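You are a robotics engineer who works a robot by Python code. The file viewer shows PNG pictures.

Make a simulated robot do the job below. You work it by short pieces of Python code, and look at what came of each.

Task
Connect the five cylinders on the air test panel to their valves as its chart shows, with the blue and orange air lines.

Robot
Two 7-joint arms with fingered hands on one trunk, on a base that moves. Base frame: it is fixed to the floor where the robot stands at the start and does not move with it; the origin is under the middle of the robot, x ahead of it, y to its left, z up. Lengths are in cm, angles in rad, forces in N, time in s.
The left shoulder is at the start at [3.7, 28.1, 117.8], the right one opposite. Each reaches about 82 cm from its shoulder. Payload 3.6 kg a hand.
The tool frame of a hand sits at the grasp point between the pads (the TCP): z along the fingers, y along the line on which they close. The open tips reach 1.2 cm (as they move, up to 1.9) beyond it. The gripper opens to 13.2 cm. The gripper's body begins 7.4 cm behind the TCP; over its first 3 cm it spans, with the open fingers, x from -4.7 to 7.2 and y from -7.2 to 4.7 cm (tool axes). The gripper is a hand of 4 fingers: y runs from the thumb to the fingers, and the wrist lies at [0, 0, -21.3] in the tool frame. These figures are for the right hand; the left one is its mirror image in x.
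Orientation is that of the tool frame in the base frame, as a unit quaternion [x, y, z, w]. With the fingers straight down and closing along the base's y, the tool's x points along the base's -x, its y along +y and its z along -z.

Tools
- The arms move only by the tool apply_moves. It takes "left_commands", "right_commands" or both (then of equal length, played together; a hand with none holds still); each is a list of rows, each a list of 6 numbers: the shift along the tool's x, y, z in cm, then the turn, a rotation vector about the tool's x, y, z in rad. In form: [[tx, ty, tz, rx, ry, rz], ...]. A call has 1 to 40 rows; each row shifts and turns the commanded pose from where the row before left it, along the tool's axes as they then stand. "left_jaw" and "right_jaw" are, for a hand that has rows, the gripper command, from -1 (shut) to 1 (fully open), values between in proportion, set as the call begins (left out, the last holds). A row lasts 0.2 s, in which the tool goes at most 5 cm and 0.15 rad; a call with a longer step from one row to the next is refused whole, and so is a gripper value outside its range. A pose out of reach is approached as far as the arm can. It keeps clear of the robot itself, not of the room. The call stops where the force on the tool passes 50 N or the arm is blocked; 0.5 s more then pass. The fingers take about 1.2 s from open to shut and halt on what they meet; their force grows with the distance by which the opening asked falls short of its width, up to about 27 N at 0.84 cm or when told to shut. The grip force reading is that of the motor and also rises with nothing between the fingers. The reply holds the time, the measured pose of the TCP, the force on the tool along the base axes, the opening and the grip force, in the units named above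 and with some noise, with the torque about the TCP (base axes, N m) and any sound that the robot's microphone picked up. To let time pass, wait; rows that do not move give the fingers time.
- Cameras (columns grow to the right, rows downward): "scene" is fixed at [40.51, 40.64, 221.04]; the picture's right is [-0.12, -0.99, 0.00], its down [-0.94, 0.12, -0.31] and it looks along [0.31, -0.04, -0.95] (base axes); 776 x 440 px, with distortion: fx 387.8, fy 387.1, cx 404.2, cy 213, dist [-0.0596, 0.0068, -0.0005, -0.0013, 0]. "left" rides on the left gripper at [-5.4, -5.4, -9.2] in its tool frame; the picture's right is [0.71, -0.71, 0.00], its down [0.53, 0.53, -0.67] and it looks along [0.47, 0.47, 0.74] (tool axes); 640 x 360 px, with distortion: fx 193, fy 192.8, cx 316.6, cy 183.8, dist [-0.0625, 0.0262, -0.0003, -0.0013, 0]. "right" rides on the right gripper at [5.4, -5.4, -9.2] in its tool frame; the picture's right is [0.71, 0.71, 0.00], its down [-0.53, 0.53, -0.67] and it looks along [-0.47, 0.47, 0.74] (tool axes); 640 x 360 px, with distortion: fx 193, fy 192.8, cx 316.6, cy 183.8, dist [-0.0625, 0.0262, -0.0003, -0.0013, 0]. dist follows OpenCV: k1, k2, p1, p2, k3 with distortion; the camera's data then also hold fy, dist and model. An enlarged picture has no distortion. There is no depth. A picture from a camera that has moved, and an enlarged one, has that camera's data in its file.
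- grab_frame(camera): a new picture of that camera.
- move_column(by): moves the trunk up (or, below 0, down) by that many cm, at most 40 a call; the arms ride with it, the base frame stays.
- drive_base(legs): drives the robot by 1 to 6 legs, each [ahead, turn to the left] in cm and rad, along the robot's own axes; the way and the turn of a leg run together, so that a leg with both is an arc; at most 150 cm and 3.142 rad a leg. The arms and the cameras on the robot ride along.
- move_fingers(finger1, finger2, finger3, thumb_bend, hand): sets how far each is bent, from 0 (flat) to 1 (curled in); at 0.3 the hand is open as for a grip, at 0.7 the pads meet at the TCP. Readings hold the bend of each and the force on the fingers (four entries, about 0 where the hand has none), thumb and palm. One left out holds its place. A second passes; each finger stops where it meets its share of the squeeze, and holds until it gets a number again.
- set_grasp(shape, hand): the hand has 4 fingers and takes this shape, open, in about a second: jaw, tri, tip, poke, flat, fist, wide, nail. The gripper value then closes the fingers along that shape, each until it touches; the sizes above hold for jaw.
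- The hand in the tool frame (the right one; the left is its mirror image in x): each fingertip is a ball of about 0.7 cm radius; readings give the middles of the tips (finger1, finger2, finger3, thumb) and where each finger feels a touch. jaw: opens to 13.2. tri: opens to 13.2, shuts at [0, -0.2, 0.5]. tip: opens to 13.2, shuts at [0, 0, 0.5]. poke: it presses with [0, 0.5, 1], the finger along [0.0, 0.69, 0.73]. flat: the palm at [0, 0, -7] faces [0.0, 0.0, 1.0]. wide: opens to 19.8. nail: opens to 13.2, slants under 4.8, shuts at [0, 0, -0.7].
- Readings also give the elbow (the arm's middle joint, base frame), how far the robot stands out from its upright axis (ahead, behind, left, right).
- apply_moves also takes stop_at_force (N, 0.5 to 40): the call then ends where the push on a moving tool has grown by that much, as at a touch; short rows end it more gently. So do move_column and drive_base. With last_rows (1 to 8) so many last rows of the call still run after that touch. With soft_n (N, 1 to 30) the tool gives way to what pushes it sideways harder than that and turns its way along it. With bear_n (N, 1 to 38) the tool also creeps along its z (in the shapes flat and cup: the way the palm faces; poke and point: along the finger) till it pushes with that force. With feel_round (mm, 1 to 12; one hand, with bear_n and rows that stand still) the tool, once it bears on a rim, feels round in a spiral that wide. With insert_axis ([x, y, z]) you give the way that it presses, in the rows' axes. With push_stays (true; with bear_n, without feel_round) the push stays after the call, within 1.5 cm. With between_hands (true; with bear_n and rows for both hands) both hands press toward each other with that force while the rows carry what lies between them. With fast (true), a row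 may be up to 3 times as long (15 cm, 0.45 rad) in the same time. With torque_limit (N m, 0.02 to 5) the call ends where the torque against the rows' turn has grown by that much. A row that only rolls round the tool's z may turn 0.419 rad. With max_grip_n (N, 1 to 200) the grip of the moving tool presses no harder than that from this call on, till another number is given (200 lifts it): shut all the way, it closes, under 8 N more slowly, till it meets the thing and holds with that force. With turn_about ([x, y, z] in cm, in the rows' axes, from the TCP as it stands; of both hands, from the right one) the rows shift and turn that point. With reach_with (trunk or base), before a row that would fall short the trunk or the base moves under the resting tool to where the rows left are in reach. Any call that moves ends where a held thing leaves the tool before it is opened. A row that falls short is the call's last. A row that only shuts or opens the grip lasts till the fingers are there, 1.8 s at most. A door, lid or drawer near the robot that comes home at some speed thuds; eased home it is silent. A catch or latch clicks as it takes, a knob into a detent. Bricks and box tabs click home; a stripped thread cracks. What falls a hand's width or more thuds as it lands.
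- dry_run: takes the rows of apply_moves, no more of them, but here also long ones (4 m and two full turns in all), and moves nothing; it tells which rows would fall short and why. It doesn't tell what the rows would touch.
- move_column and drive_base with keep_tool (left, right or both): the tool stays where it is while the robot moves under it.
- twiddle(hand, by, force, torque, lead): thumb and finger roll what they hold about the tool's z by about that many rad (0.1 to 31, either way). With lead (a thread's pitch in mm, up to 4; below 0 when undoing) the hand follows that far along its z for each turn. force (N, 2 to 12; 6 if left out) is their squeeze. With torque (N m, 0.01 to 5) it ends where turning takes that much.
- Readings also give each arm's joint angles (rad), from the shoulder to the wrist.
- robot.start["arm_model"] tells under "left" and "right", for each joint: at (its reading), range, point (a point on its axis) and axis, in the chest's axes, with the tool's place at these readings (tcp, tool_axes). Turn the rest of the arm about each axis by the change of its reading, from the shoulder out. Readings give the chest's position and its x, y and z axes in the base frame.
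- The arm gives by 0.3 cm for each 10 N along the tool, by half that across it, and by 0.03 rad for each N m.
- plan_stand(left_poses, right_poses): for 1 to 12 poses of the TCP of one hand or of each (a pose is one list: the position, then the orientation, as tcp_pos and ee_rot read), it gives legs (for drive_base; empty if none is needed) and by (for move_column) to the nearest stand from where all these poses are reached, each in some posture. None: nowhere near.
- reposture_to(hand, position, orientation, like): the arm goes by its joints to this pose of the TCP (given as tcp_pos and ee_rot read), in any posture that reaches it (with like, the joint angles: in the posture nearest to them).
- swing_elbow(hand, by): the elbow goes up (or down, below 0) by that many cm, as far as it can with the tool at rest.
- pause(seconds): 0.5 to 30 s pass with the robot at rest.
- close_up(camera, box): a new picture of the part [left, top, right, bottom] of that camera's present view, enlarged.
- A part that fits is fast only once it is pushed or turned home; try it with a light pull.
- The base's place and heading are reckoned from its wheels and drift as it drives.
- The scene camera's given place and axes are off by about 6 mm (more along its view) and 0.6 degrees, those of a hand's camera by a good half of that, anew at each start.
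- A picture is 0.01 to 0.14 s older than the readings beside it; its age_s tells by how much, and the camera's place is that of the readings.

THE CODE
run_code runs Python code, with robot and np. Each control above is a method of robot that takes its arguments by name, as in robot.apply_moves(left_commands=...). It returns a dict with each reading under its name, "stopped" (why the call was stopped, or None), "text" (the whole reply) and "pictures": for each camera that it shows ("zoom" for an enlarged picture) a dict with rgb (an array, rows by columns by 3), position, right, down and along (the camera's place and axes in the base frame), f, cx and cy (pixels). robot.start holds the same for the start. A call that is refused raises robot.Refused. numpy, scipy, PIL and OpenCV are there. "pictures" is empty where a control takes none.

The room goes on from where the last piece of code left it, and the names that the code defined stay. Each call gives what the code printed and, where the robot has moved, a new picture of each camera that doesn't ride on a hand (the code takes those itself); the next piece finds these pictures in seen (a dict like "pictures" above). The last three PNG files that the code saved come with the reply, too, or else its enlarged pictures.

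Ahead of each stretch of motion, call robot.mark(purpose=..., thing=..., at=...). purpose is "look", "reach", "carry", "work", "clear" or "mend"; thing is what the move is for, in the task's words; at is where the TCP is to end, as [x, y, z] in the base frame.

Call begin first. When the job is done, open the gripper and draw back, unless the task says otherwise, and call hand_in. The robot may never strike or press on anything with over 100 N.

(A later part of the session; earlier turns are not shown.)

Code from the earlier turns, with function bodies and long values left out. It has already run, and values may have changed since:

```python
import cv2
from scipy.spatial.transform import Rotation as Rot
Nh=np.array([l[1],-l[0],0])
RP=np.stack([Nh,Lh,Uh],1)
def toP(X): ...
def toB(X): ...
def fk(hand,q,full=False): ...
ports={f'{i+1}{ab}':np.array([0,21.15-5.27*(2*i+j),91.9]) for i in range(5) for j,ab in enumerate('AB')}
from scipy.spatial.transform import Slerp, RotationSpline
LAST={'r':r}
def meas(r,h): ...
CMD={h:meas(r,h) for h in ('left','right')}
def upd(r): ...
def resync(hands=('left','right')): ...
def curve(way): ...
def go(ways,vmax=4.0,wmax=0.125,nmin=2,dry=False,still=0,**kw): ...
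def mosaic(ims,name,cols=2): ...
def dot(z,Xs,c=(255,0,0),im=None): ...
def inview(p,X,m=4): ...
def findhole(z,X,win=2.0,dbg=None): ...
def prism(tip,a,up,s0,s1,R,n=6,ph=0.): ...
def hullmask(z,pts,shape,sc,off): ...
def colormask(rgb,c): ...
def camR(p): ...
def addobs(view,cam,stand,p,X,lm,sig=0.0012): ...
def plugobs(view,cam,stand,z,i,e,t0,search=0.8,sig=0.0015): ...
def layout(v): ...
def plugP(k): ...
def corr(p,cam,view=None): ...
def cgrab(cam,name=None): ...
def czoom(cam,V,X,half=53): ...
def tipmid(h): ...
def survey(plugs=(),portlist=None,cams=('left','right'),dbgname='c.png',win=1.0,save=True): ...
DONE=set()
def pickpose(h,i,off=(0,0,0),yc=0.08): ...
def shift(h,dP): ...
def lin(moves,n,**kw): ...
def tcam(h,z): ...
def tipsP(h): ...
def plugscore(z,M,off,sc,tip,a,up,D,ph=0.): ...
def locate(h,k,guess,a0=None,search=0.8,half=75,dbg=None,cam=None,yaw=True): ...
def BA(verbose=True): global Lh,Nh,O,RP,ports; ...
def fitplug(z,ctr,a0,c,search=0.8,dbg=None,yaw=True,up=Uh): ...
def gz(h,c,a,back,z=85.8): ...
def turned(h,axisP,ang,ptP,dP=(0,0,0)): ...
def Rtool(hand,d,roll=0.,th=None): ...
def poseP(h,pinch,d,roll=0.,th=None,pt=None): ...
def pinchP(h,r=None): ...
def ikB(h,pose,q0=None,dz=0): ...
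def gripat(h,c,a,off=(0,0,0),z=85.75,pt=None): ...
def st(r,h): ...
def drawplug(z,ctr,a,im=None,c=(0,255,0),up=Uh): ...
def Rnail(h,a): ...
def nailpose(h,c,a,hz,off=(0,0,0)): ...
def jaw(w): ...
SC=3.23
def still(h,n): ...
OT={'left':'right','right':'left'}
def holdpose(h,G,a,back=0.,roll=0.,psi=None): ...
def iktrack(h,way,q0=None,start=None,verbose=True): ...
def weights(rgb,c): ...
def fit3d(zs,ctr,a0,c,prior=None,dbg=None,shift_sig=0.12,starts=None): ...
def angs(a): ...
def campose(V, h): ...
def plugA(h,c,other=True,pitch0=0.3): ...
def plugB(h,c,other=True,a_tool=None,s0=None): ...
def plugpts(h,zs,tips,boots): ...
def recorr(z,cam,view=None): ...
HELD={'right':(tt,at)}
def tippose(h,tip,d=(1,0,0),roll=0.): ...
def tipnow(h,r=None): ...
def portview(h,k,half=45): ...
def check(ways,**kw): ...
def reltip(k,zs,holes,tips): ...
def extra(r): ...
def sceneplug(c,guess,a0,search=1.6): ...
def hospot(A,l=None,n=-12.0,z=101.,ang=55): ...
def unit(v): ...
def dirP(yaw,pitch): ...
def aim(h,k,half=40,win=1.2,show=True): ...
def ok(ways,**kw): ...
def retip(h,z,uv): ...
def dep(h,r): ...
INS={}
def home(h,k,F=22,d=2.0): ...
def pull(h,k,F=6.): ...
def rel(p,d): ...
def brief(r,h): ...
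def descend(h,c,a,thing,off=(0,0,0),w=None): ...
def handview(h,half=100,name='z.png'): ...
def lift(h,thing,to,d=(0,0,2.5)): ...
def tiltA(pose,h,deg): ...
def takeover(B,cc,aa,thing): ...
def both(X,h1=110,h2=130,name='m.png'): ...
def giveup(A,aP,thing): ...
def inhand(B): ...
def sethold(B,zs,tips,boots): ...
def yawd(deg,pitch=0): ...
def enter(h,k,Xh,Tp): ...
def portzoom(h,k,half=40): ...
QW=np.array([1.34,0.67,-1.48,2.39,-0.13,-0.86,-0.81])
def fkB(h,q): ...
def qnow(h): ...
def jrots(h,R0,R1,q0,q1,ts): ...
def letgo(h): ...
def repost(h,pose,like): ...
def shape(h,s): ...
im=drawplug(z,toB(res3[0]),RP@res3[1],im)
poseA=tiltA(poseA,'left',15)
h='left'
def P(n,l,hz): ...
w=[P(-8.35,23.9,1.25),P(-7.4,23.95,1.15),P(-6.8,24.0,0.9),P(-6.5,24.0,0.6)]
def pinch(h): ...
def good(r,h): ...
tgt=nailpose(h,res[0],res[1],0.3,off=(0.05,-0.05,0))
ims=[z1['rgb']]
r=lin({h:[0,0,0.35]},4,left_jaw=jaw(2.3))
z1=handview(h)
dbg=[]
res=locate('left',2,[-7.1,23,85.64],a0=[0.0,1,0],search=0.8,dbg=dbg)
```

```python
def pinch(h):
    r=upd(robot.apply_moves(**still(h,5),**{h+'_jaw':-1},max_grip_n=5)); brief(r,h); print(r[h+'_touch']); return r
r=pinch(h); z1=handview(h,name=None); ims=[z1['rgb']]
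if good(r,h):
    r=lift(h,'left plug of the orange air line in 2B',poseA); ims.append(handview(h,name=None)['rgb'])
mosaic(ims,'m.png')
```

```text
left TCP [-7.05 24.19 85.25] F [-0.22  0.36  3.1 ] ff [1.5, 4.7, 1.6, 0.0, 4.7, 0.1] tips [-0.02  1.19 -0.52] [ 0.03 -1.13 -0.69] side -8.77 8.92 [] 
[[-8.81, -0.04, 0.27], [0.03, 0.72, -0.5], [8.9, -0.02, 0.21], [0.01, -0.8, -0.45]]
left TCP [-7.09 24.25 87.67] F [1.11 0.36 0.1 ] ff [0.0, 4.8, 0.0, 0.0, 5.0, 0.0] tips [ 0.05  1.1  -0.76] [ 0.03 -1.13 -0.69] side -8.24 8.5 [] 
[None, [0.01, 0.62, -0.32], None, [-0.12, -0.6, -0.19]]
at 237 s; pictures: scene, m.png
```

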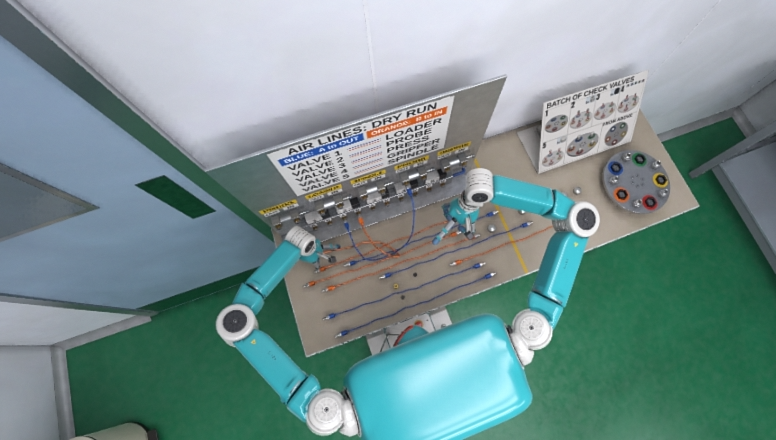

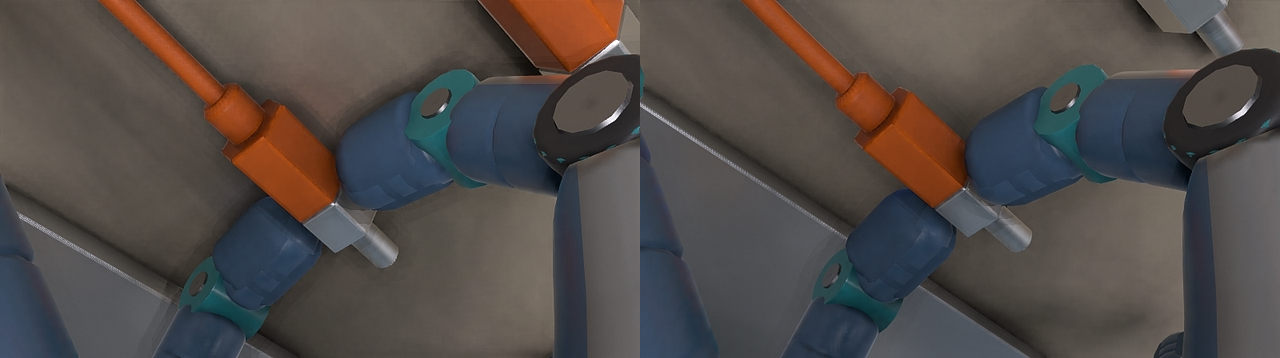

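```python
def jway(h,pose,like,n=4,start=None,q0=None):
    start=start or CMD[h]; q0=qnow(h) if q0 is None else q0; q1,e,m,j=ikB(h,pose,q0=like)
    F0=fkB(h,q0); F1=fkB(h,q1); ts=np.arange(1,n+1)/n; Rs=jrots(h,start[1],pose[1],q0,q1,ts)
    return [(fkB(h,q0+(q1-q0)*t)[0]+(start[0]-F0[0])*(1-t)+(pose[0]-F1[0])*t,R) for t,R in zip(ts,Rs)]
def show(w): print([tuple(np.round(toP(x[0]),1).tolist()) for x in w])
HOL=dict(l=17,n=-20,z=103,ang=65)
poseA,G,aP=hospot('left',**HOL); poseA=tiltA(poseA,'left',12); pW=holdpose('right',G,dirP(65,8),9)
wr=jway('right',pW,QW,3); show(wr); iktrack('right',wr)
sl=Slerp([0,1],Rot.from_matrix([CMD['left'][1],poseA[1]]))
wl=[(toB([-9,24,93]),sl(0.1).as_matrix()),(toB([-16,22,99]),sl(0.5).as_matrix()),poseA]; iktrack('left',wl)
print(check({'left':wl,'right':wr},vmax=3.0))
```

```text
[(-12.3, -14.2, 102.4), (-13.2, -3.3, 101.3), (-24.6, 7.2, 105.7)]
right err 0.00 min|q6| 1.41 [ 1.33  1.02 -1.03  2.09  1.36 -1.41  0.1 ] elbow [-28.5  -45.84 118.34]
right err 0.00 min|q6| 1.09 [ 1.32  0.89 -1.23  2.26  0.73 -1.09 -0.45] elbow [-26.51 -42.79 115.82]
right err 0.00 min|q6| 0.84 [ 1.33  0.75 -1.43  2.44  0.   -0.84 -0.9 ] elbow [-24.78 -39.   113.99]
left err 0.00 min|q6| 1.30 [ 1.48  0.97 -1.49  1.65  1.67 -1.33  0.91] elbow [-27.48  45.79 120.51]
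left err 0.00 min|q6| 1.34 [ 1.54  1.12 -1.4   1.94  1.79 -1.36  0.9 ] elbow [-30.18  48.73 123.61]
left err 0.00 min|q6| 1.36 [ 1.59  1.08 -1.31  2.03  1.92 -1.36  0.81] elbow [-29.48  47.53 124.77]
every row is in reach
at 237 s; pictures: scene
```

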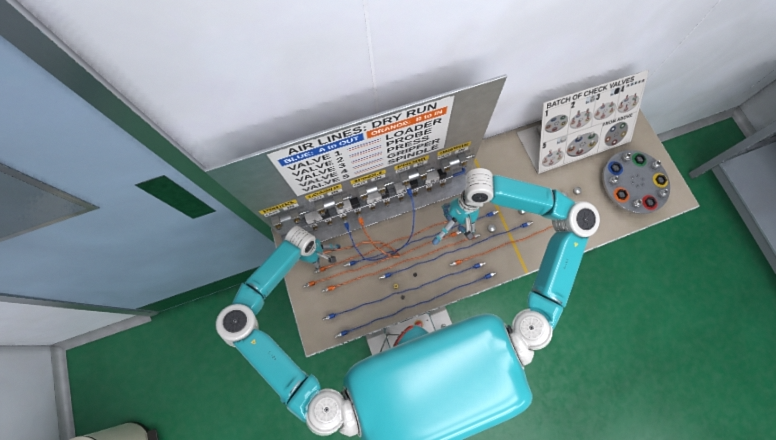

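```python
wr2=[rel(wr[0],[-1.5,0,7]),rel(wr[1],[-3,1,7]),wr[2]]; show(wr2); iktrack('right',wr2)
ways={'left':wl,'right':wr2}; ok(ways,vmax=3.0)
robot.mark(purpose='carry',thing='left plug of the orange air line in 2B (to the hand-over)',at=[float(x) for x in poseA[0]])
r=shape('right','jaw')
r=go(ways,vmax=3.0,right_jaw=jaw(4.8)); brief(r,'left'); brief(r,'right')
cc,aa,dbg=plugA('left','o',pitch0=0.3); V=cgrab('right')
S=cgrab('scene'); zz=czoom('scene',S,toB([-12,3,90]),110)
mosaic(dbg+[V['rgb'],cv2.resize(zz['rgb'],(640,360))],'m.png')
```

```text
[(-13.8, -14.2, 109.4), (-16.2, -2.3, 108.3), (-24.6, 7.2, 105.7)]
right err 0.00 min|q6| 1.52 [ 1.45  1.04 -0.93  2.09  1.53 -1.52  0.11] elbow [-28.6  -45.59 121.87]
right err 0.00 min|q6| 1.24 [ 1.44  0.88 -1.09  2.34  0.93 -1.24 -0.42] elbow [-25.8  -41.58 119.7 ]
right err 0.00 min|q6| 0.84 [ 1.31  0.74 -1.42  2.44  0.01 -0.84 -0.92] elbow [-24.89 -39.09 113.46]
right TCP [-18.22 -20.49 109.91] F [ 0.74  0.55 -0.6 ] ff [0.0, 0.0, 0.0, 0.0, 0.0, 0.1] tips [-0.01  7.01  0.7 ] [-0.05 -7.12  0.59] side 7.42 -7.37 [] 
left TCP [-20.16  16.79 103.  ] F [ 0.04  0.19 -0.4 ] ff [0.1, 5.1, 0.0, 0.1, 5.0, 0.1] tips [ 0.05  1.1  -0.76] [ 0.03 -1.13 -0.69] side -7.97 8.5 [] 
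right TCP [-24.71   6.96 105.5 ] F [ 0.44 -0.31 -0.9 ] ff [0.0, 0.1, 0.0, 0.1, 0.0, 0.1] tips [0.   3.04 0.58] [-0.03 -3.09  0.54] side 3.07 -3.09 [] 
A-held: centre [-20.68  15.79 103.43] yaw/pitch [64.7  -5.94] q 5.21 shift [ 0.08 -0.06] pinch at s=2.04
at 244 s; pictures: scene, m.png
```

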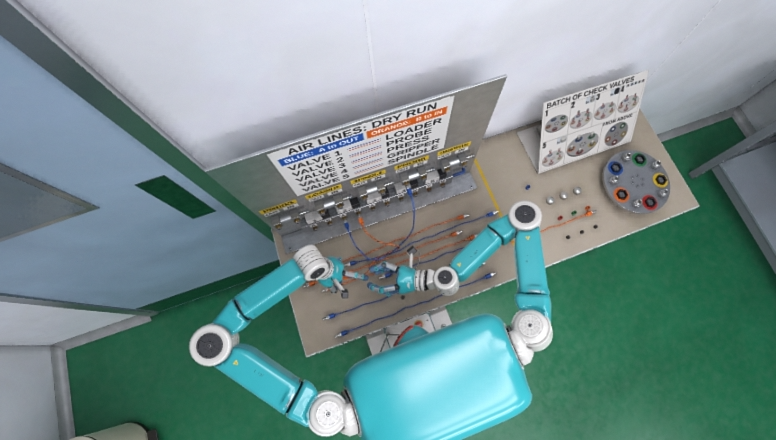

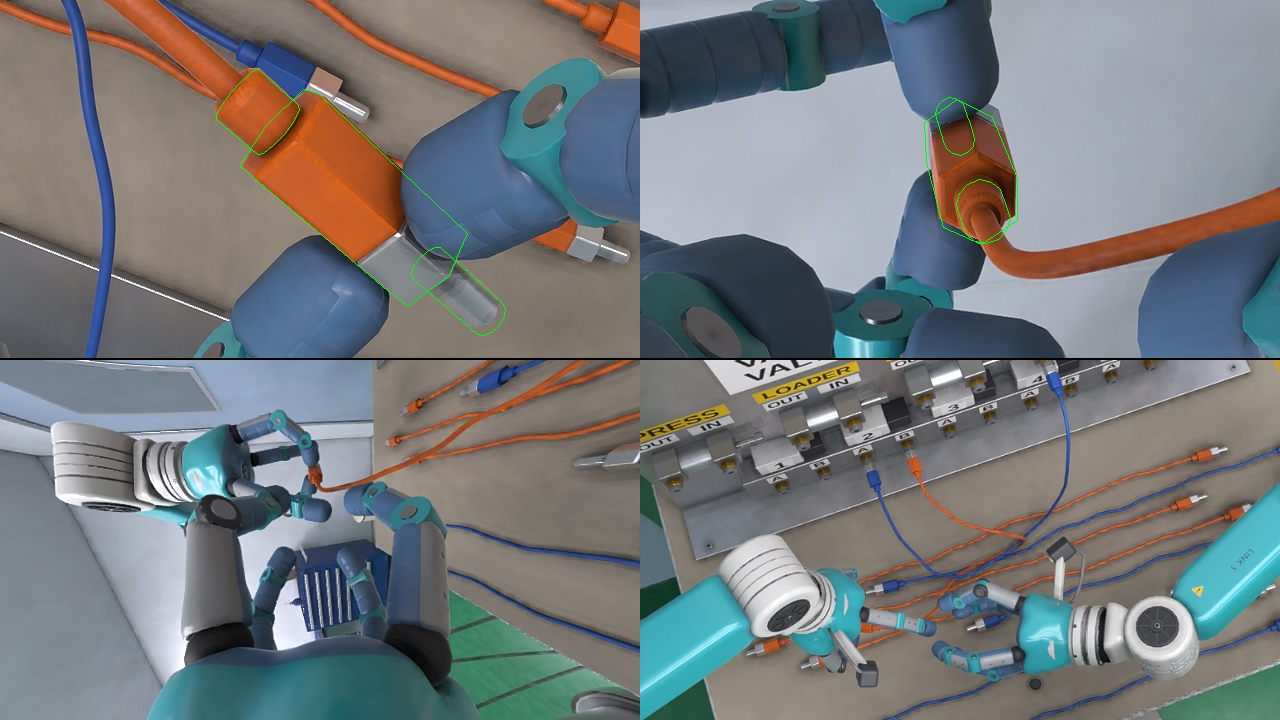

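```python
TH_='left plug of the orange air line in 2B (hand-over)'
r,aP=takeover('right',cc,aa,TH_)
def fourgood(r,B): 
    f=r[B+'_finger forces']; t=np.array(r[B+'_fingertips']); return min(f[0],f[1],f[2],f[4])>5 and abs(t[0,0]-t[2,0])>1.7 and t[1,1]-t[3,1]>1.7
if fourgood(r,'right'):
    r=giveup('left',aP,TH_); zs=inhand('right'); mosaic([z['rgb'] for z in zs],'m.png')
else: _=both(cc)
```

```text
right TCP [-21.88  13.32 104.53] F [0.22 0.97 0.9 ] ff [0.0, 0.0, 0.0, 0.1, 0.0, 0.1] tips [0.   3.04 0.58] [-0.03 -3.09  0.54] side 3.07 -3.09 [] 
left TCP [-20.17  16.8  102.96] F [-0.01 -0.51 -0.6 ] ff [0.0, 5.0, 0.0, 0.0, 5.1, 0.1] tips [ 0.05  1.1  -0.76] [ 0.03 -1.13 -0.69] side -7.97 8.5 [] 
right TCP [-21.07  15.01 103.45] F [-0.28 -0.34  0.  ] ff [0.0, 0.0, 0.0, 0.0, 0.0, 0.0] tips [-0.03  2.38  0.52] [-0.02 -2.37  0.44] side 2.37 -2.42 [] 
left TCP [-20.15  16.79 102.97] F [-0.51  0.01 -0.3 ] ff [0.0, 5.2, 0.0, 0.0, 5.0, 0.0] tips [ 0.05  1.1  -0.76] [ 0.03 -1.13 -0.69] side -7.97 8.5 [] 
right TCP [-21.08  14.99 103.5 ] F [1.62 0.35 0.9 ] ff [13.6, 14.8, 14.8, 0.0, 18.2, 0.0] tips [-0.02  1.09  0.49] [ 0.02 -1.11  0.61] side 0.98 -1.12 [] 
left TCP [-20.09  16.86 102.79] F [-1.41  0.12 -1.3 ] ff [0.0, 4.4, 0.0, 0.0, 5.3, 0.1] tips [ 0.05  1.1  -0.76] [ 0.03 -1.13 -0.69] side -7.97 8.5 [] 
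[[0.98, -0.02, 0.5], [-0.02, 1.09, 0.49], [-1.12, 0.11, 0.56], [0.02, -1.11, 0.61]] [[0.67, 0.11, 0.45], [0.06, 0.64, 0.53], [-0.79, -0.09, 0.61], [-0.11, -0.66, 0.55]]
right TCP [-21.11  14.98 103.46] F [0.88 0.72 0.3 ] ff [13.7, 15.2, 14.8, 0.0, 17.4, 0.0] tips [-0.02  1.09  0.49] [-0.01 -0.98  0.57] side 0.98 -1.12 [] 
left TCP [-18.44  20.62 109.89] F [0.02 0.1  0.1 ] ff [0.1, 0.0, 0.0, 0.0, 0.1, 0.0] tips [ 0.    1.94 -0.63] [ 0.06 -1.96 -0.67] side -9.54 9.19 []
at 250 s; pictures: scene, m.png
```

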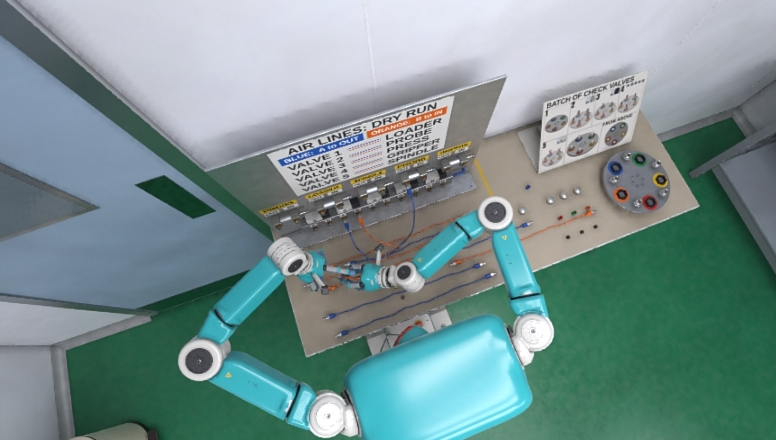

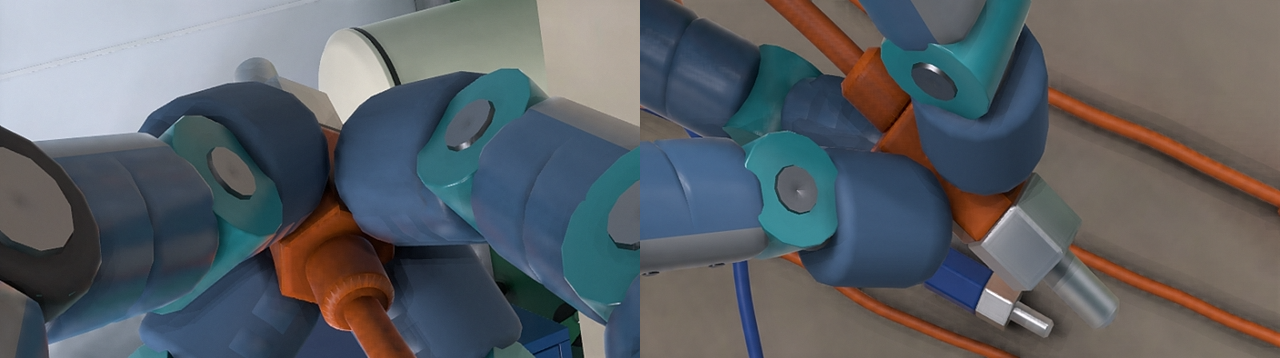

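```python
def sethold(B,zs,tips,boots):
    HELD[B]=plugpts(B,zs,tips,boots); p,R=campose(zs[0],B); tt,at=HELD[B]
    return [drawplug(z,p+R@(tt-at*SC),R@at) for z in zs]
ims=sethold('right',zs,[(257,78),(462,313)],[(358,299),(218,68)])
PORT='PROBE_IN'
wr=[tippose('right',[-17,2,106],yawd(45,0)),tippose('right',[-13,-13,108],yawd(18,0)),tippose('right',ports[PORT]+[-6,-0.5,1],yawd(0,0)),tippose('right',ports[PORT]+[-2,0,0])]
c3=np.array([-12.1,23.8,85.64]); pH=nailpose('left',c3,[0,1,0],3.5)
sl=Slerp([0,1],Rot.from_matrix([CMD['left'][1],pH[1]]))
wl=[(toB([-17,22.5,108]),sl(0.2).as_matrix()),(toB([-14,24.5,100]),sl(0.7).as_matrix()),(toB([-12.4,25,92]),pH[1]),pH]
ways={'left':wl,'right':wr}; iktrack('right',wr); ok(ways,vmax=3.0); ok({'right':wr+[tippose('right',ports[PORT]+[2.5,0,0])]})
robot.mark(purpose='carry',thing='orange air line plug to PROBE IN',at=[float(x) for x in wr[-1][0]])
r=go(ways,vmax=3.0,left_jaw=jaw(2.3)); brief(r,'right')
Xh,Tp,z,im,d=aim('right',PORT)
S=cgrab('scene'); zz=czoom('scene',S,toB([-12,-3,90]),110)
mosaic([im,cgrab('right')['rgb'],ims[1],cv2.resize(zz['rgb'],(640,360))],'m.png')
```

```text
tip [-19.4   18.65 102.47] yaw/pitch [ 64.91 -11.87] tool tip [-0.91 -0.6   4.11] a [-0.19 -0.2   0.96] shift [ 0.1  -0.06  0.01] res 0.8
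right err 0.62 min|q6| 0.87 [ 0.6   0.51 -0.72  2.51  0.27 -1.23 -1.72] elbow [-35.36 -38.59  94.43]
right err 4.43 min|q6| 1.49 [ 0.24 -0.4  -0.15  2.51 -0.13 -1.49 -2.68] elbow [-47.31 -14.27  88.99]
right err 2.52 min|q6| 1.31 [ 0.21 -0.4  -0.1   2.45 -0.33 -1.31 -2.57] elbow [-47.85 -14.48  88.75]
right err 0.00 min|q6| 1.22 [ 0.29 -0.38 -0.03  2.3  -0.31 -1.22 -2.54] elbow [-45.76 -15.02  89.1 ]
Traceback (most recent call last):
  File "code134", line 10, in <module>
    ways={'left':wl,'right':wr}; iktrack('right',wr); ok(ways,vmax=3.0); ok({'right':wr+[tippose('right',ports[PORT]+[2.5,0,0])]})
                                                      ~~^^^^^^^^^^^^^^^
  File "code100", line 9, in ok
    if not t.startswith('every row'): raise RuntimeError(t)
                                      ^^^^^^^^^^^^^^^^^^^^^
RuntimeError: right hand would fall short: row 7, 8, 9, 10, 11 (row 7: joint 4 at its end (1 is at the shoulder); short by 1.6 cm and 0.035 rad; another posture of the arm reaches the last pose; with reach_with the robot looks for a place from which the rows are in reach)
at 250 s; pictures: scene
```

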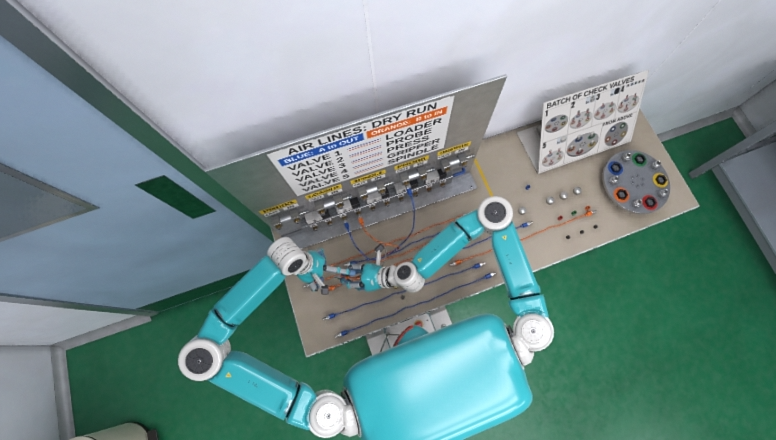

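```python
def shoulder(h): return toP(fkjoint(h,1))
def fkjoint(h,i):
    r=LAST['r']; C=np.array(r['chest position']); A=np.array(r['chest axes']).T; return C+A@fk(h,qnow(h),True)[2][i]
print([np.round(toP(fkjoint('right',i)),1) for i in range(7)])
qq=qnow('right').copy()
for q4 in (2.3,2.4,2.51):
    qq[3]=q4; J=fk('right',qq,True)[2]; print(q4,np.linalg.norm(J[5]-J[1]))
wr=[tippose('right',[-12,6,107],yawd(42,-4)),tippose('right',[-6,-8,109.5],yawd(20,-4)),tippose('right',[-4.3,-17.5,107],yawd(4,0)),tippose('right',ports[PORT]+[-2,0,0])]
iktrack('right',wr); ways={'left':wl,'right':wr}; print(check(ways,vmax=3.0))
```

```text
[array([-55.4, -20.5, 116.4]), array([-53.3, -26.7, 118.3]), array([-44.1, -28.5, 118.7]), array([-22.1, -29.7, 119.1]), array([-22.5, -20.2, 117.2]), array([-29.1,  -2.1, 113.6]), array([-27.1,   2.3, 111. ])]
2.3 29.907340638661804
2.4 27.263234964601644
2.51 24.279283855071313
right err 0.00 min|q6| 0.87 [ 1.45  0.77 -1.38  2.34  0.25 -1.12 -0.84] elbow [-24.35 -38.69 118.02]
right err 0.00 min|q6| 1.17 [ 1.44  1.03 -1.32  2.42  0.33 -1.31 -0.75] elbow [-28.2  -45.34 120.5 ]
right err 0.00 min|q6| 1.38 [ 1.31  1.11 -1.38  2.45  0.12 -1.51 -0.64] elbow [-30.28 -48.03 117.95]
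right err 0.00 min|q6| 1.52 [ 1.27  1.05 -1.41  2.34  0.07 -1.52 -0.61] elbow [-29.46 -47.03 116.26]
every row is in reach
at 250 s; pictures: scene
```

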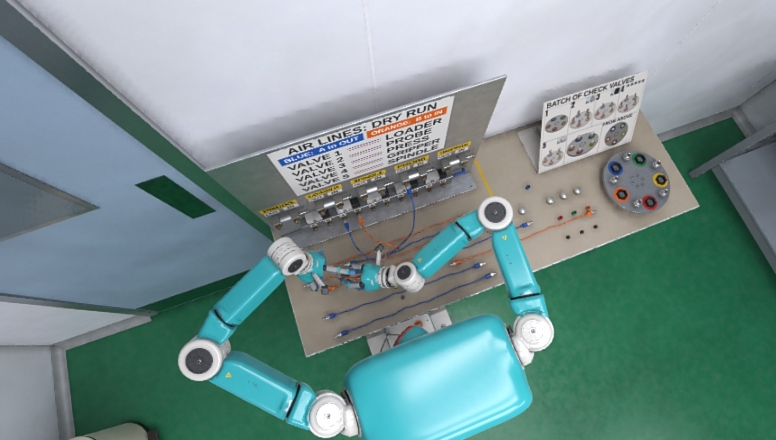

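```python
ok(ways,vmax=3.0); ok({'right':wr+[tippose('right',ports[PORT]+[2.5,0,0])]})
robot.mark(purpose='carry',thing='orange air line plug to PROBE IN',at=[float(x) for x in wr[-1][0]])
r=go(ways,vmax=3.0,left_jaw=jaw(2.3)); brief(r,'right')
Xh,Tp,z,im,d=aim('right',PORT)
def sceneview(l=-3,half=110):
    S=cgrab('scene'); return cv2.resize(czoom('scene',S,toB([-12,l,90]),half)['rgb'],(640,360),interpolation=cv2.INTER_AREA)
mosaic([im,cgrab('right')['rgb'],ims[1],sceneview()],'m.png')
```

```text
right TCP [ -6.31 -19.02 104.39] F [ 0.48  0.3  -0.2 ] ff [14.1, 15.4, 15.4, 0.0, 17.4, 0.1] tips [-0.02  1.09  0.49] [-0.01 -0.98  0.57] side 0.98 -1.12 [] 
hole - nominal [-0.    0.09 -0.03] score 1.31 rad 0.33 tip - hole [-1.99 -0.35 -0.2 ] axis [0.21 0.01]
at 253 s; pictures: scene, m.png
```

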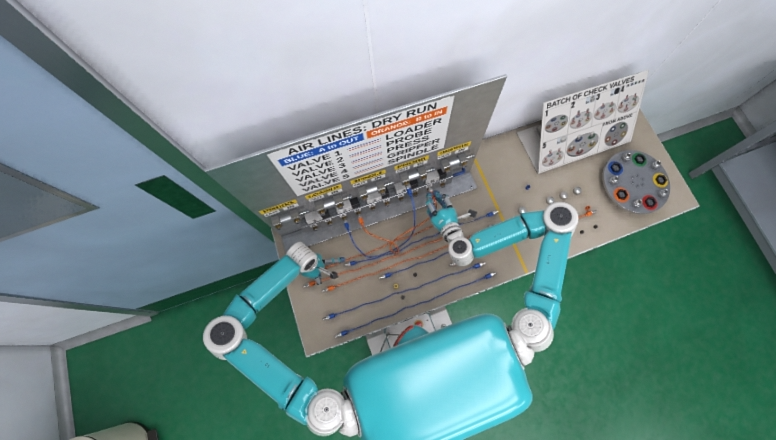

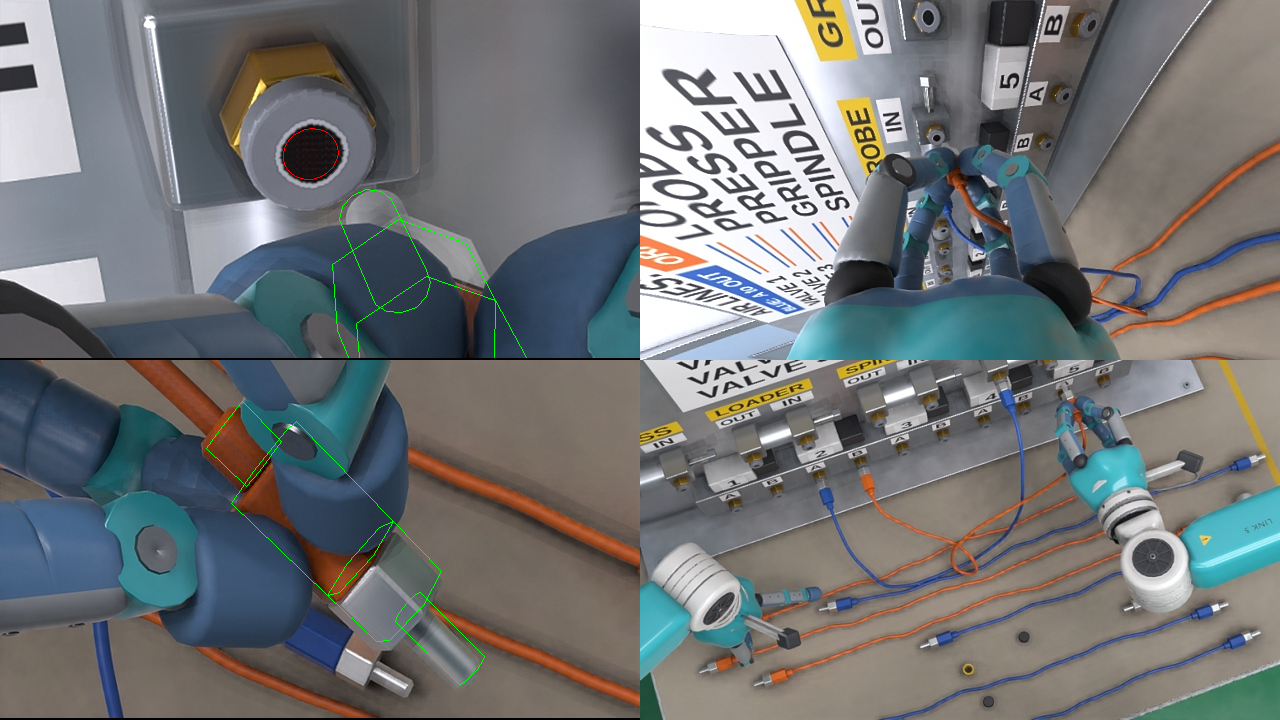

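```python
def plugin(h,k,Xh,Tp):
    T,r=enter(h,k,Xh,Tp); ims=[portzoom(h,k)['rgb']]; done=False
    if not r['stopped'] and T[0]>0.22 and abs((np.array(r[h+'_contact_force'])@RP)[0])<4.5:
        snap,T=home(h,k,d=2.0); T1=T
        if snap:
            T,F=pull(h,k); done=F>3.5 and T[0]>0.9
        ims.append(portzoom(h,k)['rgb'])
    if done: DONE.add(k)
    print('DONE' if done else 'NOT DONE',sorted(DONE)); return done,ims
Tp=retip('right',z,(372,216))
done,ims=plugin('right',PORT,Xh,Tp)
S=cgrab('scene'); zz=czoom('scene',S,toB([-13,-5,88]),64)
dbg=[]; res=locate('left',3,c3,dbg=dbg); print(res)
mosaic(ims+[cv2.resize(zz['rgb'],(640,360)),handview('left',130,None)['rgb']],'m.png')
```

```text
tip moved by [-0.02  0.01 -0.04]
tip-mouth [-0.35  0.25 -0.07] F [-0.01 -0.51 -1.7 ] stop None []
tip-mouth [0.34 0.32 0.1 ] F [-3.11  0.31 -0.1 ] stop None []
tip-mouth [ 1.47  0.35 -0.14] F [-19.79  -1.29  -0.4 ] stop None ['heard: snap']
tip-mouth [1.27 0.26 0.08] F [ 7.7   1.82 -1.3 ] stop None []
DONE ['2A', '2B', 'PROBE_IN', 'PROBE_OUT']
(array([-12.03,  23.8 ,  85.64]), array([-0.04,  1.  ,  0.  ]), 0.99)
at 259 s; pictures: scene, m.png
```

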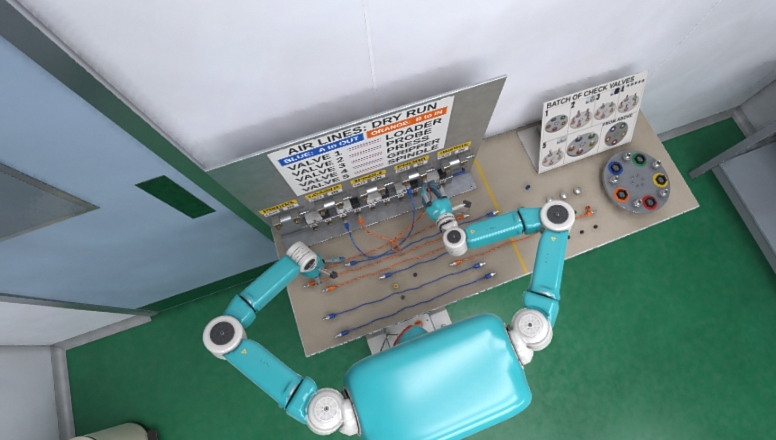

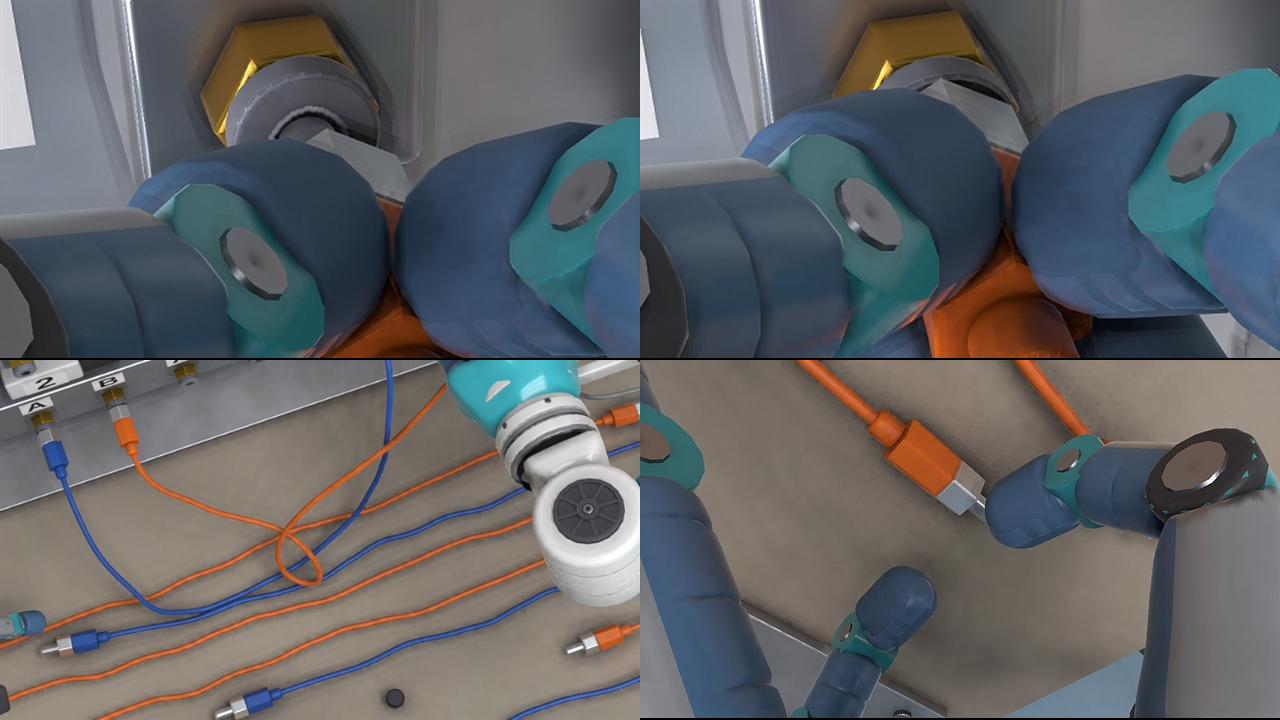

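```python
def avgtip(h,n=3):
    tt,at=HELD[h]; Ts=[]
    for i in range(n):
        p,R=campose(cgrab(h),h); Ts.append(toP(p+R@tt))
    return np.mean(Ts,0)
def enter(h,k,Xh,Tp=None):
    p,R=CMD[h]; tt,at=HELD[h]; Q=Rot.align_vectors([Nh],[R@at])[0].as_matrix(); R2=Q@R
    def at_(dn): return (toB(Xh+[dn,0,0.13])-R2@tt,R2)
    robot.mark(purpose='work',thing='push the air line plug into '+k.replace('_',' '),at=[float(x) for x in at_(1.35)[0]])
    INS['off']=np.zeros(3); INS['X']=Xh
    r=go({h:[at_(-1.1),at_(-0.5)]},vmax=0.7,wmax=0.05); T=dep(h,r); e=(avgtip(h)*3+T+Xh)/4-Xh; print('err',e)
    c=-0.7*e; c[0]=0.35; Rm=CMD[h][1]
    rows=[[float(x) for x in np.r_[Rm.T@(RP@d),0,0,0]] for d in (c,np.array([0.33,0,0]),np.array([0.33,0,0]))]
    r=upd(robot.apply_moves(**{h+'_commands':rows},stop_at_force=6)); CMD[h]=meas(r,h) if r['stopped'] else shift(h,c+[0.66,0,0])
    return dep(h,r),r
h='right'; base=shift(h,[0.5,0,0]); sl=Slerp([0,1],Rot.from_matrix([base[1],pW[1]]))
wr=[rel(base,[-2.6,0,1.4]),(toB([-8,-16.5,110]),sl(0.18).as_matrix()),(toB([-14,-5,111]),sl(0.55).as_matrix()),pW]
iktrack(h,wr)
c3,a3,_=res; cur=CMD['left']
wl=[cur,nailpose('left',c3,a3,3.0),nailpose('left',c3,a3,1.7),nailpose('left',c3,a3,0.38)]
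ways={'left':wl,'right':wr}; ok(ways,vmax=3.0)
robot.mark(purpose='clear',thing='orange air line plug in PROBE IN',at=[float(x) for x in pW[0]])
r=letgo(h); brief(r,h)
r=go(ways,vmax=3.0); brief(r,'right'); brief(r,'left')
mosaic([handview('left',100,None)['rgb'],sceneview()],'m.png')
```

```text
right err 0.00 min|q6| 1.53 [ 1.31  1.05 -1.38  2.34  0.11 -1.53 -0.63] elbow [-28.89 -46.7  117.06]
right err 0.00 min|q6| 1.33 [ 1.37  1.18 -1.34  2.46  0.19 -1.33 -0.69] elbow [-31.22 -49.11 120.07]
right err 0.00 min|q6| 1.12 [ 1.43  1.04 -1.34  2.51  0.19 -1.12 -0.76] elbow [-28.17 -45.66 120.04]
right err 0.09 min|q6| 0.85 [ 1.29  0.74 -1.39  2.45  0.04 -0.85 -0.96] elbow [-24.71 -39.1  112.57]
right TCP [ -2.89 -18.37 104.65] F [-0.58  0.13  0.7 ] ff [0.0, 0.0, 0.0, 0.0, 0.0, 0.0] tips [-0.03  2.56  0.51] [ 0.04 -2.5   0.47] side 2.52 -2.6 [] 
right TCP [-24.65   7.1  105.45] F [ 0.76 -0.28  0.8 ] ff [0.0, 0.1, 0.0, 0.0, 0.0, 0.0] tips [-0.03  2.56  0.51] [ 0.05 -2.59  0.46] side 2.52 -2.6 [] 
left TCP [-12.14  25.19  85.38] F [0.36 0.22 0.2 ] ff [0.0, 0.1, 0.1, 0.1, 0.0, 0.1] tips [-0.03  1.85 -0.71] [-0.11 -1.76 -0.72] side -9.41 9.59 []
at 263 s; pictures: scene, m.png
```

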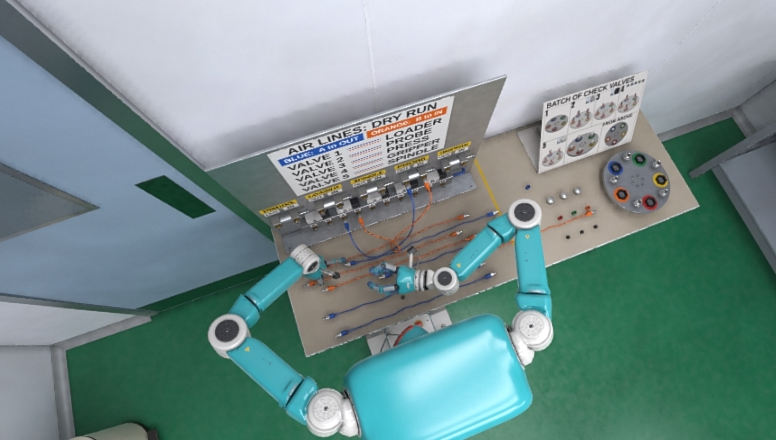

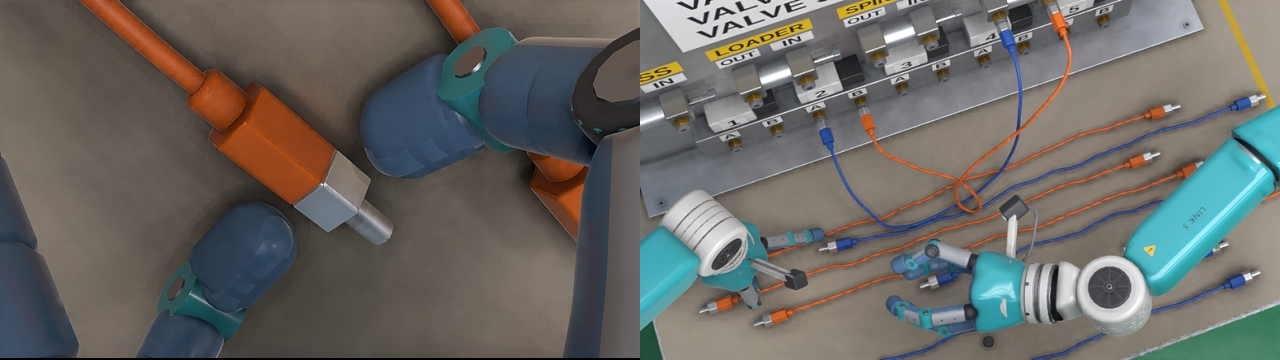

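```python
def avgtcp(h,n=4): return np.mean([toP(campose(cgrab(h),h)[0]) for i in range(n)],0)
def pinch(h,zt=85.17,dl=(0,0)):
    p=avgtcp(h); d=np.array([dl[0],dl[1],zt-p[2]]); print('tcp',p,'move',d)
    rows=[[float(x) for x in np.r_[CMD[h][1].T@(RP@d),0,0,0]]]
    if np.linalg.norm(d)>0.06:
        r=upd(robot.apply_moves(**{h+'_commands':rows})); CMD[h]=shift(h,d)
    r=upd(robot.apply_moves(**still(h,5),**{h+'_jaw':-1},max_grip_n=5)); brief(r,h); print(r[h+'_touch']); return r
def carryA(h,poseA,via=None,extra_ways=None):
    p0=toP(CMD[h][0]); p1=toP(poseA[0]); sl=Slerp([0,1],Rot.from_matrix([CMD[h][1],poseA[1]]))
    via=via or [p0+(p1-p0)*[0.12,0.05,0.35],p0+(p1-p0)*[0.65,0.5,0.8]]
    w=[(toB(v),sl(t).as_matrix()) for v,t in zip(via,(0.1,0.55))]+[poseA]; ways={h:w}; ways.update(extra_ways or {}); ok(ways,vmax=3.0)
    r=go(ways,vmax=3.0); brief(r,h); return r
h='left'; TH_='left plug of the second orange air line'
robot.mark(purpose='reach',thing=TH_,at=[float(x) for x in shift(h,[0,0,-0.2])[0]])
r=pinch(h,dl=(0.05,-0.08)); ims=[handview(h,name=None)['rgb']]
if good(r,h):
    r=lift(h,TH_,poseA); ims.append(handview(h,name=None)['rgb'])
    if good(r,h):
        r=carryA(h,poseA); cc,aa,dbg=plugA(h,'o',pitch0=0.3); ims=dbg+[cgrab('right')['rgb'],sceneview()]
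mosaic(ims,'m.png')
```

```text
tcp [-12.28  25.14  85.27] move [ 0.05 -0.08 -0.1 ]
left TCP [-12.13  24.98  85.29] F [0.99 0.29 3.3 ] ff [0.1, 4.2, 1.3, 0.0, 3.8, 0.0] tips [ 0.    1.09 -0.61] [-0.02 -1.18 -0.71] side -9.26 8.72 [] 
[None, [0.01, 0.59, -0.37], [8.74, 0.06, 0.2], [-0.03, -0.79, -0.41]]
left TCP [-12.    25.11  87.57] F [-0.2   0.46 -0.4 ] ff [0.0, 4.4, 0.1, 0.0, 4.1, 0.1] tips [ 0.06  0.97 -0.67] [-0.02 -1.18 -0.71] side -8.82 8.02 [] 
[None, [0.03, 0.64, -0.27], None, [0.0, -0.72, -0.37]]
left TCP [-20.06  16.96 102.88] F [ 0.22 -0.36  0.4 ] ff [0.0, 4.5, 0.0, 0.1, 4.3, 0.0] tips [ 0.06  0.97 -0.67] [-0.02 -1.18 -0.71] side -8.82 8.02 [] 
A-held: centre [-20.69  15.86 103.46] yaw/pitch [65.18 -8.23] q 5.27 shift [0.16 0.13] pinch at s=1.98
at 269 s; pictures: scene, m.png
```

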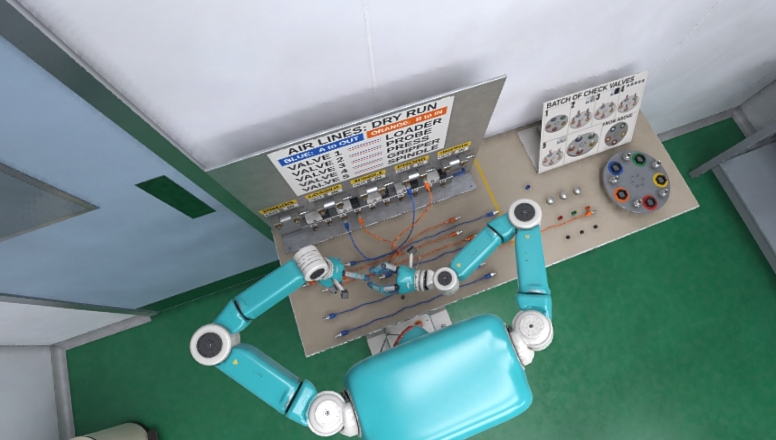

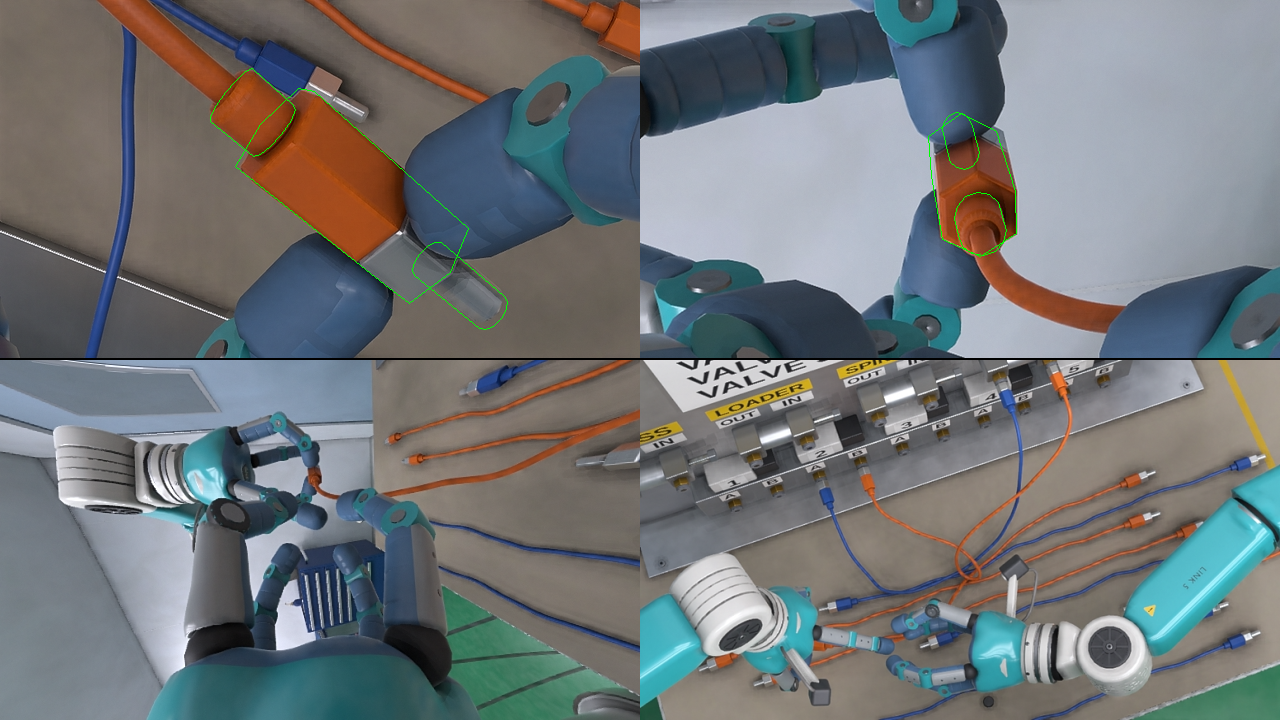

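```python
def handover(B,cc,aa,thing):
    global zs,aP
    r,aP=takeover(B,cc,aa,thing+' (hand-over)')
    if fourgood(r,B):
        r=giveup(OT[B],aP,thing+' (hand-over)'); zs=inhand(B); mosaic([z['rgb'] for z in zs],'m.png'); return True
    _=both(cc); return False
handover('right',cc,aa,TH_)
```

```text
right TCP [-22.07  13.31 104.58] F [ 0.26 -1.09  0.4 ] ff [0.0, 0.1, 0.0, 0.0, 0.1, 0.1] tips [-0.04  3.15  0.51] [-0.03 -3.13  0.5 ] side 3.11 -3.05 [] 
left TCP [-20.06  16.97 102.87] F [0.19 0.37 0.  ] ff [0.1, 4.5, 0.1, 0.0, 4.3, 0.0] tips [ 0.06  0.97 -0.67] [-0.02 -1.18 -0.71] side -8.82 8.02 [] 
right TCP [-21.25  15.   103.5 ] F [-0.64 -0.57  0.1 ] ff [0.1, 0.0, 0.1, 0.1, 0.0, 0.0] tips [-0.01  2.41  0.58] [ 0.01 -2.41  0.51] side 2.47 -2.4 [] 
left TCP [-20.06  16.98 102.88] F [-0.77  1.1   0.4 ] ff [0.1, 4.6, 0.0, 0.0, 4.4, 0.1] tips [ 0.06  0.97 -0.67] [-0.02 -1.18 -0.71] side -8.82 8.02 [] 
right TCP [-21.19  15.01 103.5 ] F [1.81 0.3  1.  ] ff [10.4, 9.8, 9.9, 0.1, 11.3, 0.1] tips [0.02 1.01 0.51] [ 0.03 -1.15  0.43] side 1.05 -1.03 [] 
left TCP [-20.1   16.96 102.86] F [-1.56 -0.97 -1.2 ] ff [0.0, 3.9, 0.0, 0.0, 4.8, 0.0] tips [ 0.06  0.97 -0.67] [-0.02 -1.18 -0.71] side -8.82 8.02 [] 
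[[1.05, -0.01, 0.47], [0.02, 1.01, 0.51], [-1.03, 0.02, 0.49], [0.03, -1.15, 0.43]] [[0.7, 0.14, 0.42], [0.06, 0.76, 0.38], [-0.68, -0.04, 0.46], [-0.17, -0.79, 0.57]]
right TCP [-21.23  14.99 103.5 ] F [ 0.1  -0.02  0.3 ] ff [10.4, 10.6, 9.4, 0.1, 10.6, 0.1] tips [0.02 1.01 0.51] [ 0.03 -1.15  0.43] side 1.05 -1.03 [] 
left TCP [-18.41  20.44 109.78] F [0.58 0.28 0.1 ] ff [0.1, 0.0, 0.0, 0.0, 0.0, 0.1] tips [-0.04  2.04 -0.75] [ 0.03 -2.01 -0.65] side -9.23 9.58 []
at 276 s; pictures: scene, m.png
```

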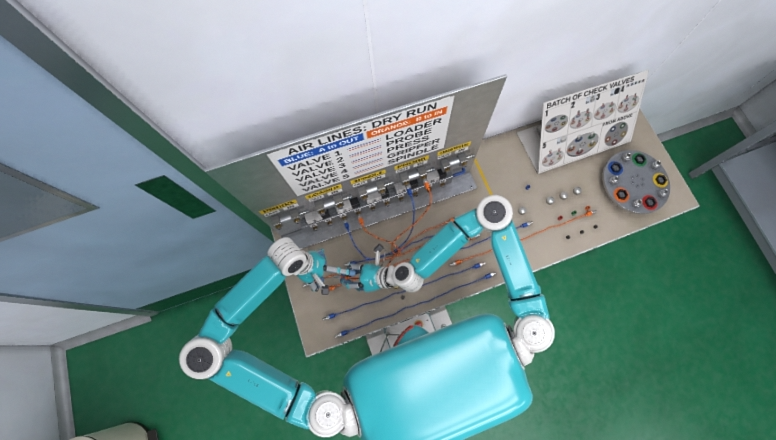

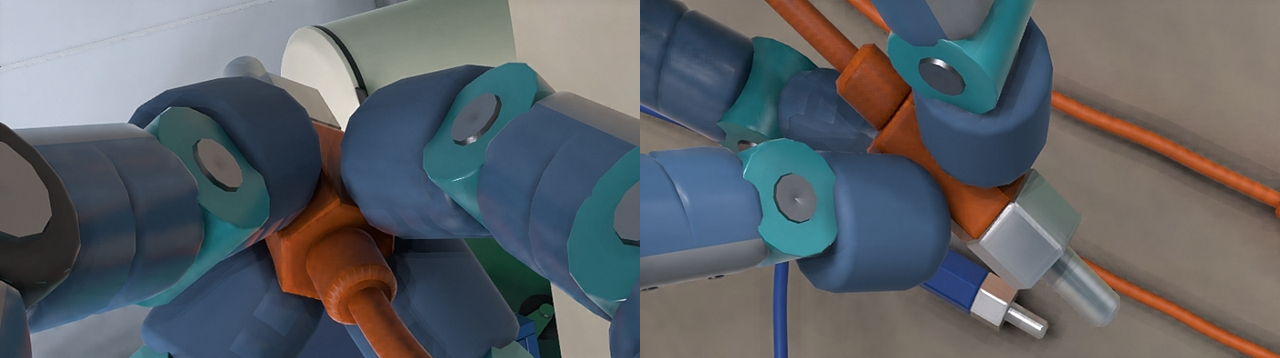

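```python
ims=sethold('right',zs,[(245,77),(463,312)],[(362,293),(212,64)])
PORT='3B'
wr=[tippose('right',[-14,9,101],yawd(45,-5)),tippose('right',[-8,-0.5,96],yawd(20,-2)),tippose('right',ports[PORT]+[-4.5,0.5,0.8],yawd(3,0)),tippose('right',ports[PORT]+[-2,0,0])]
c4=plugP((4,'L')); pH=nailpose('left',c4,[0,1,0],7.0,off=(0,2,0))
sl=Slerp([0,1],Rot.from_matrix([CMD['left'][1],pH[1]]))
wl=[(toB([-18,22,109]),sl(0.1).as_matrix()),(toB([-16,20,102]),sl(0.6).as_matrix()),(toB([-14.2,17,95]),pH[1]),pH]
ways={'left':wl,'right':wr}; iktrack('right',wr); ok(ways,vmax=3.0); ok({'right':wr+[tippose('right',ports[PORT]+[2.5,0,0])]})
robot.mark(purpose='carry',thing='orange air line plug to valve port 3B',at=[float(x) for x in wr[-1][0]])
r=go(ways,vmax=2.5,left_jaw=jaw(2.3)); brief(r,'right')
Xh,Tp,z,im,d=aim('right',PORT)
mosaic([im,cgrab('right')['rgb'],cgrab('left')['rgb'],sceneview()],'m.png')
```

```text
tip [-19.6   18.75 102.66] yaw/pitch [ 65.51 -11.65] tool tip [-1.01 -0.73  4.08] a [-0.23 -0.22  0.95] shift [ 0.04 -0.1  -0.03] res 0.6
right err 0.00 min|q6| 0.86 [ 1.43  0.64 -1.52  2.27  0.15 -1.12 -0.77] elbow [-23.18 -35.18 115.97]
right err 0.00 min|q6| 1.22 [ 1.25  0.62 -1.57  2.21 -0.07 -1.48 -0.63] elbow [-24.55 -36.44 110.13]
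right err 0.00 min|q6| 1.55 [ 1.17  0.51 -1.57  2.02 -0.12 -1.68 -0.54] elbow [-25.02 -34.01 106.59]
right err 0.00 min|q6| 1.64 [ 1.17  0.49 -1.55  1.91 -0.11 -1.64 -0.53] elbow [-24.95 -33.31 106.36]
right TCP [-6.4  -5.59 91.97] F [ 0.44 -0.31 -0.9 ] ff [10.8, 10.8, 9.8, 0.0, 10.8, 0.0] tips [0.02 1.01 0.51] [ 0.03 -1.15  0.43] side 1.05 -1.03 [] 
hole - nominal [0.   0.11 0.01] score 0.84 rad 0.33 tip - hole [-2.02 -0.39 -0.16] axis [ 0.19 -0.03]
at 279 s; pictures: scene, m.png
```

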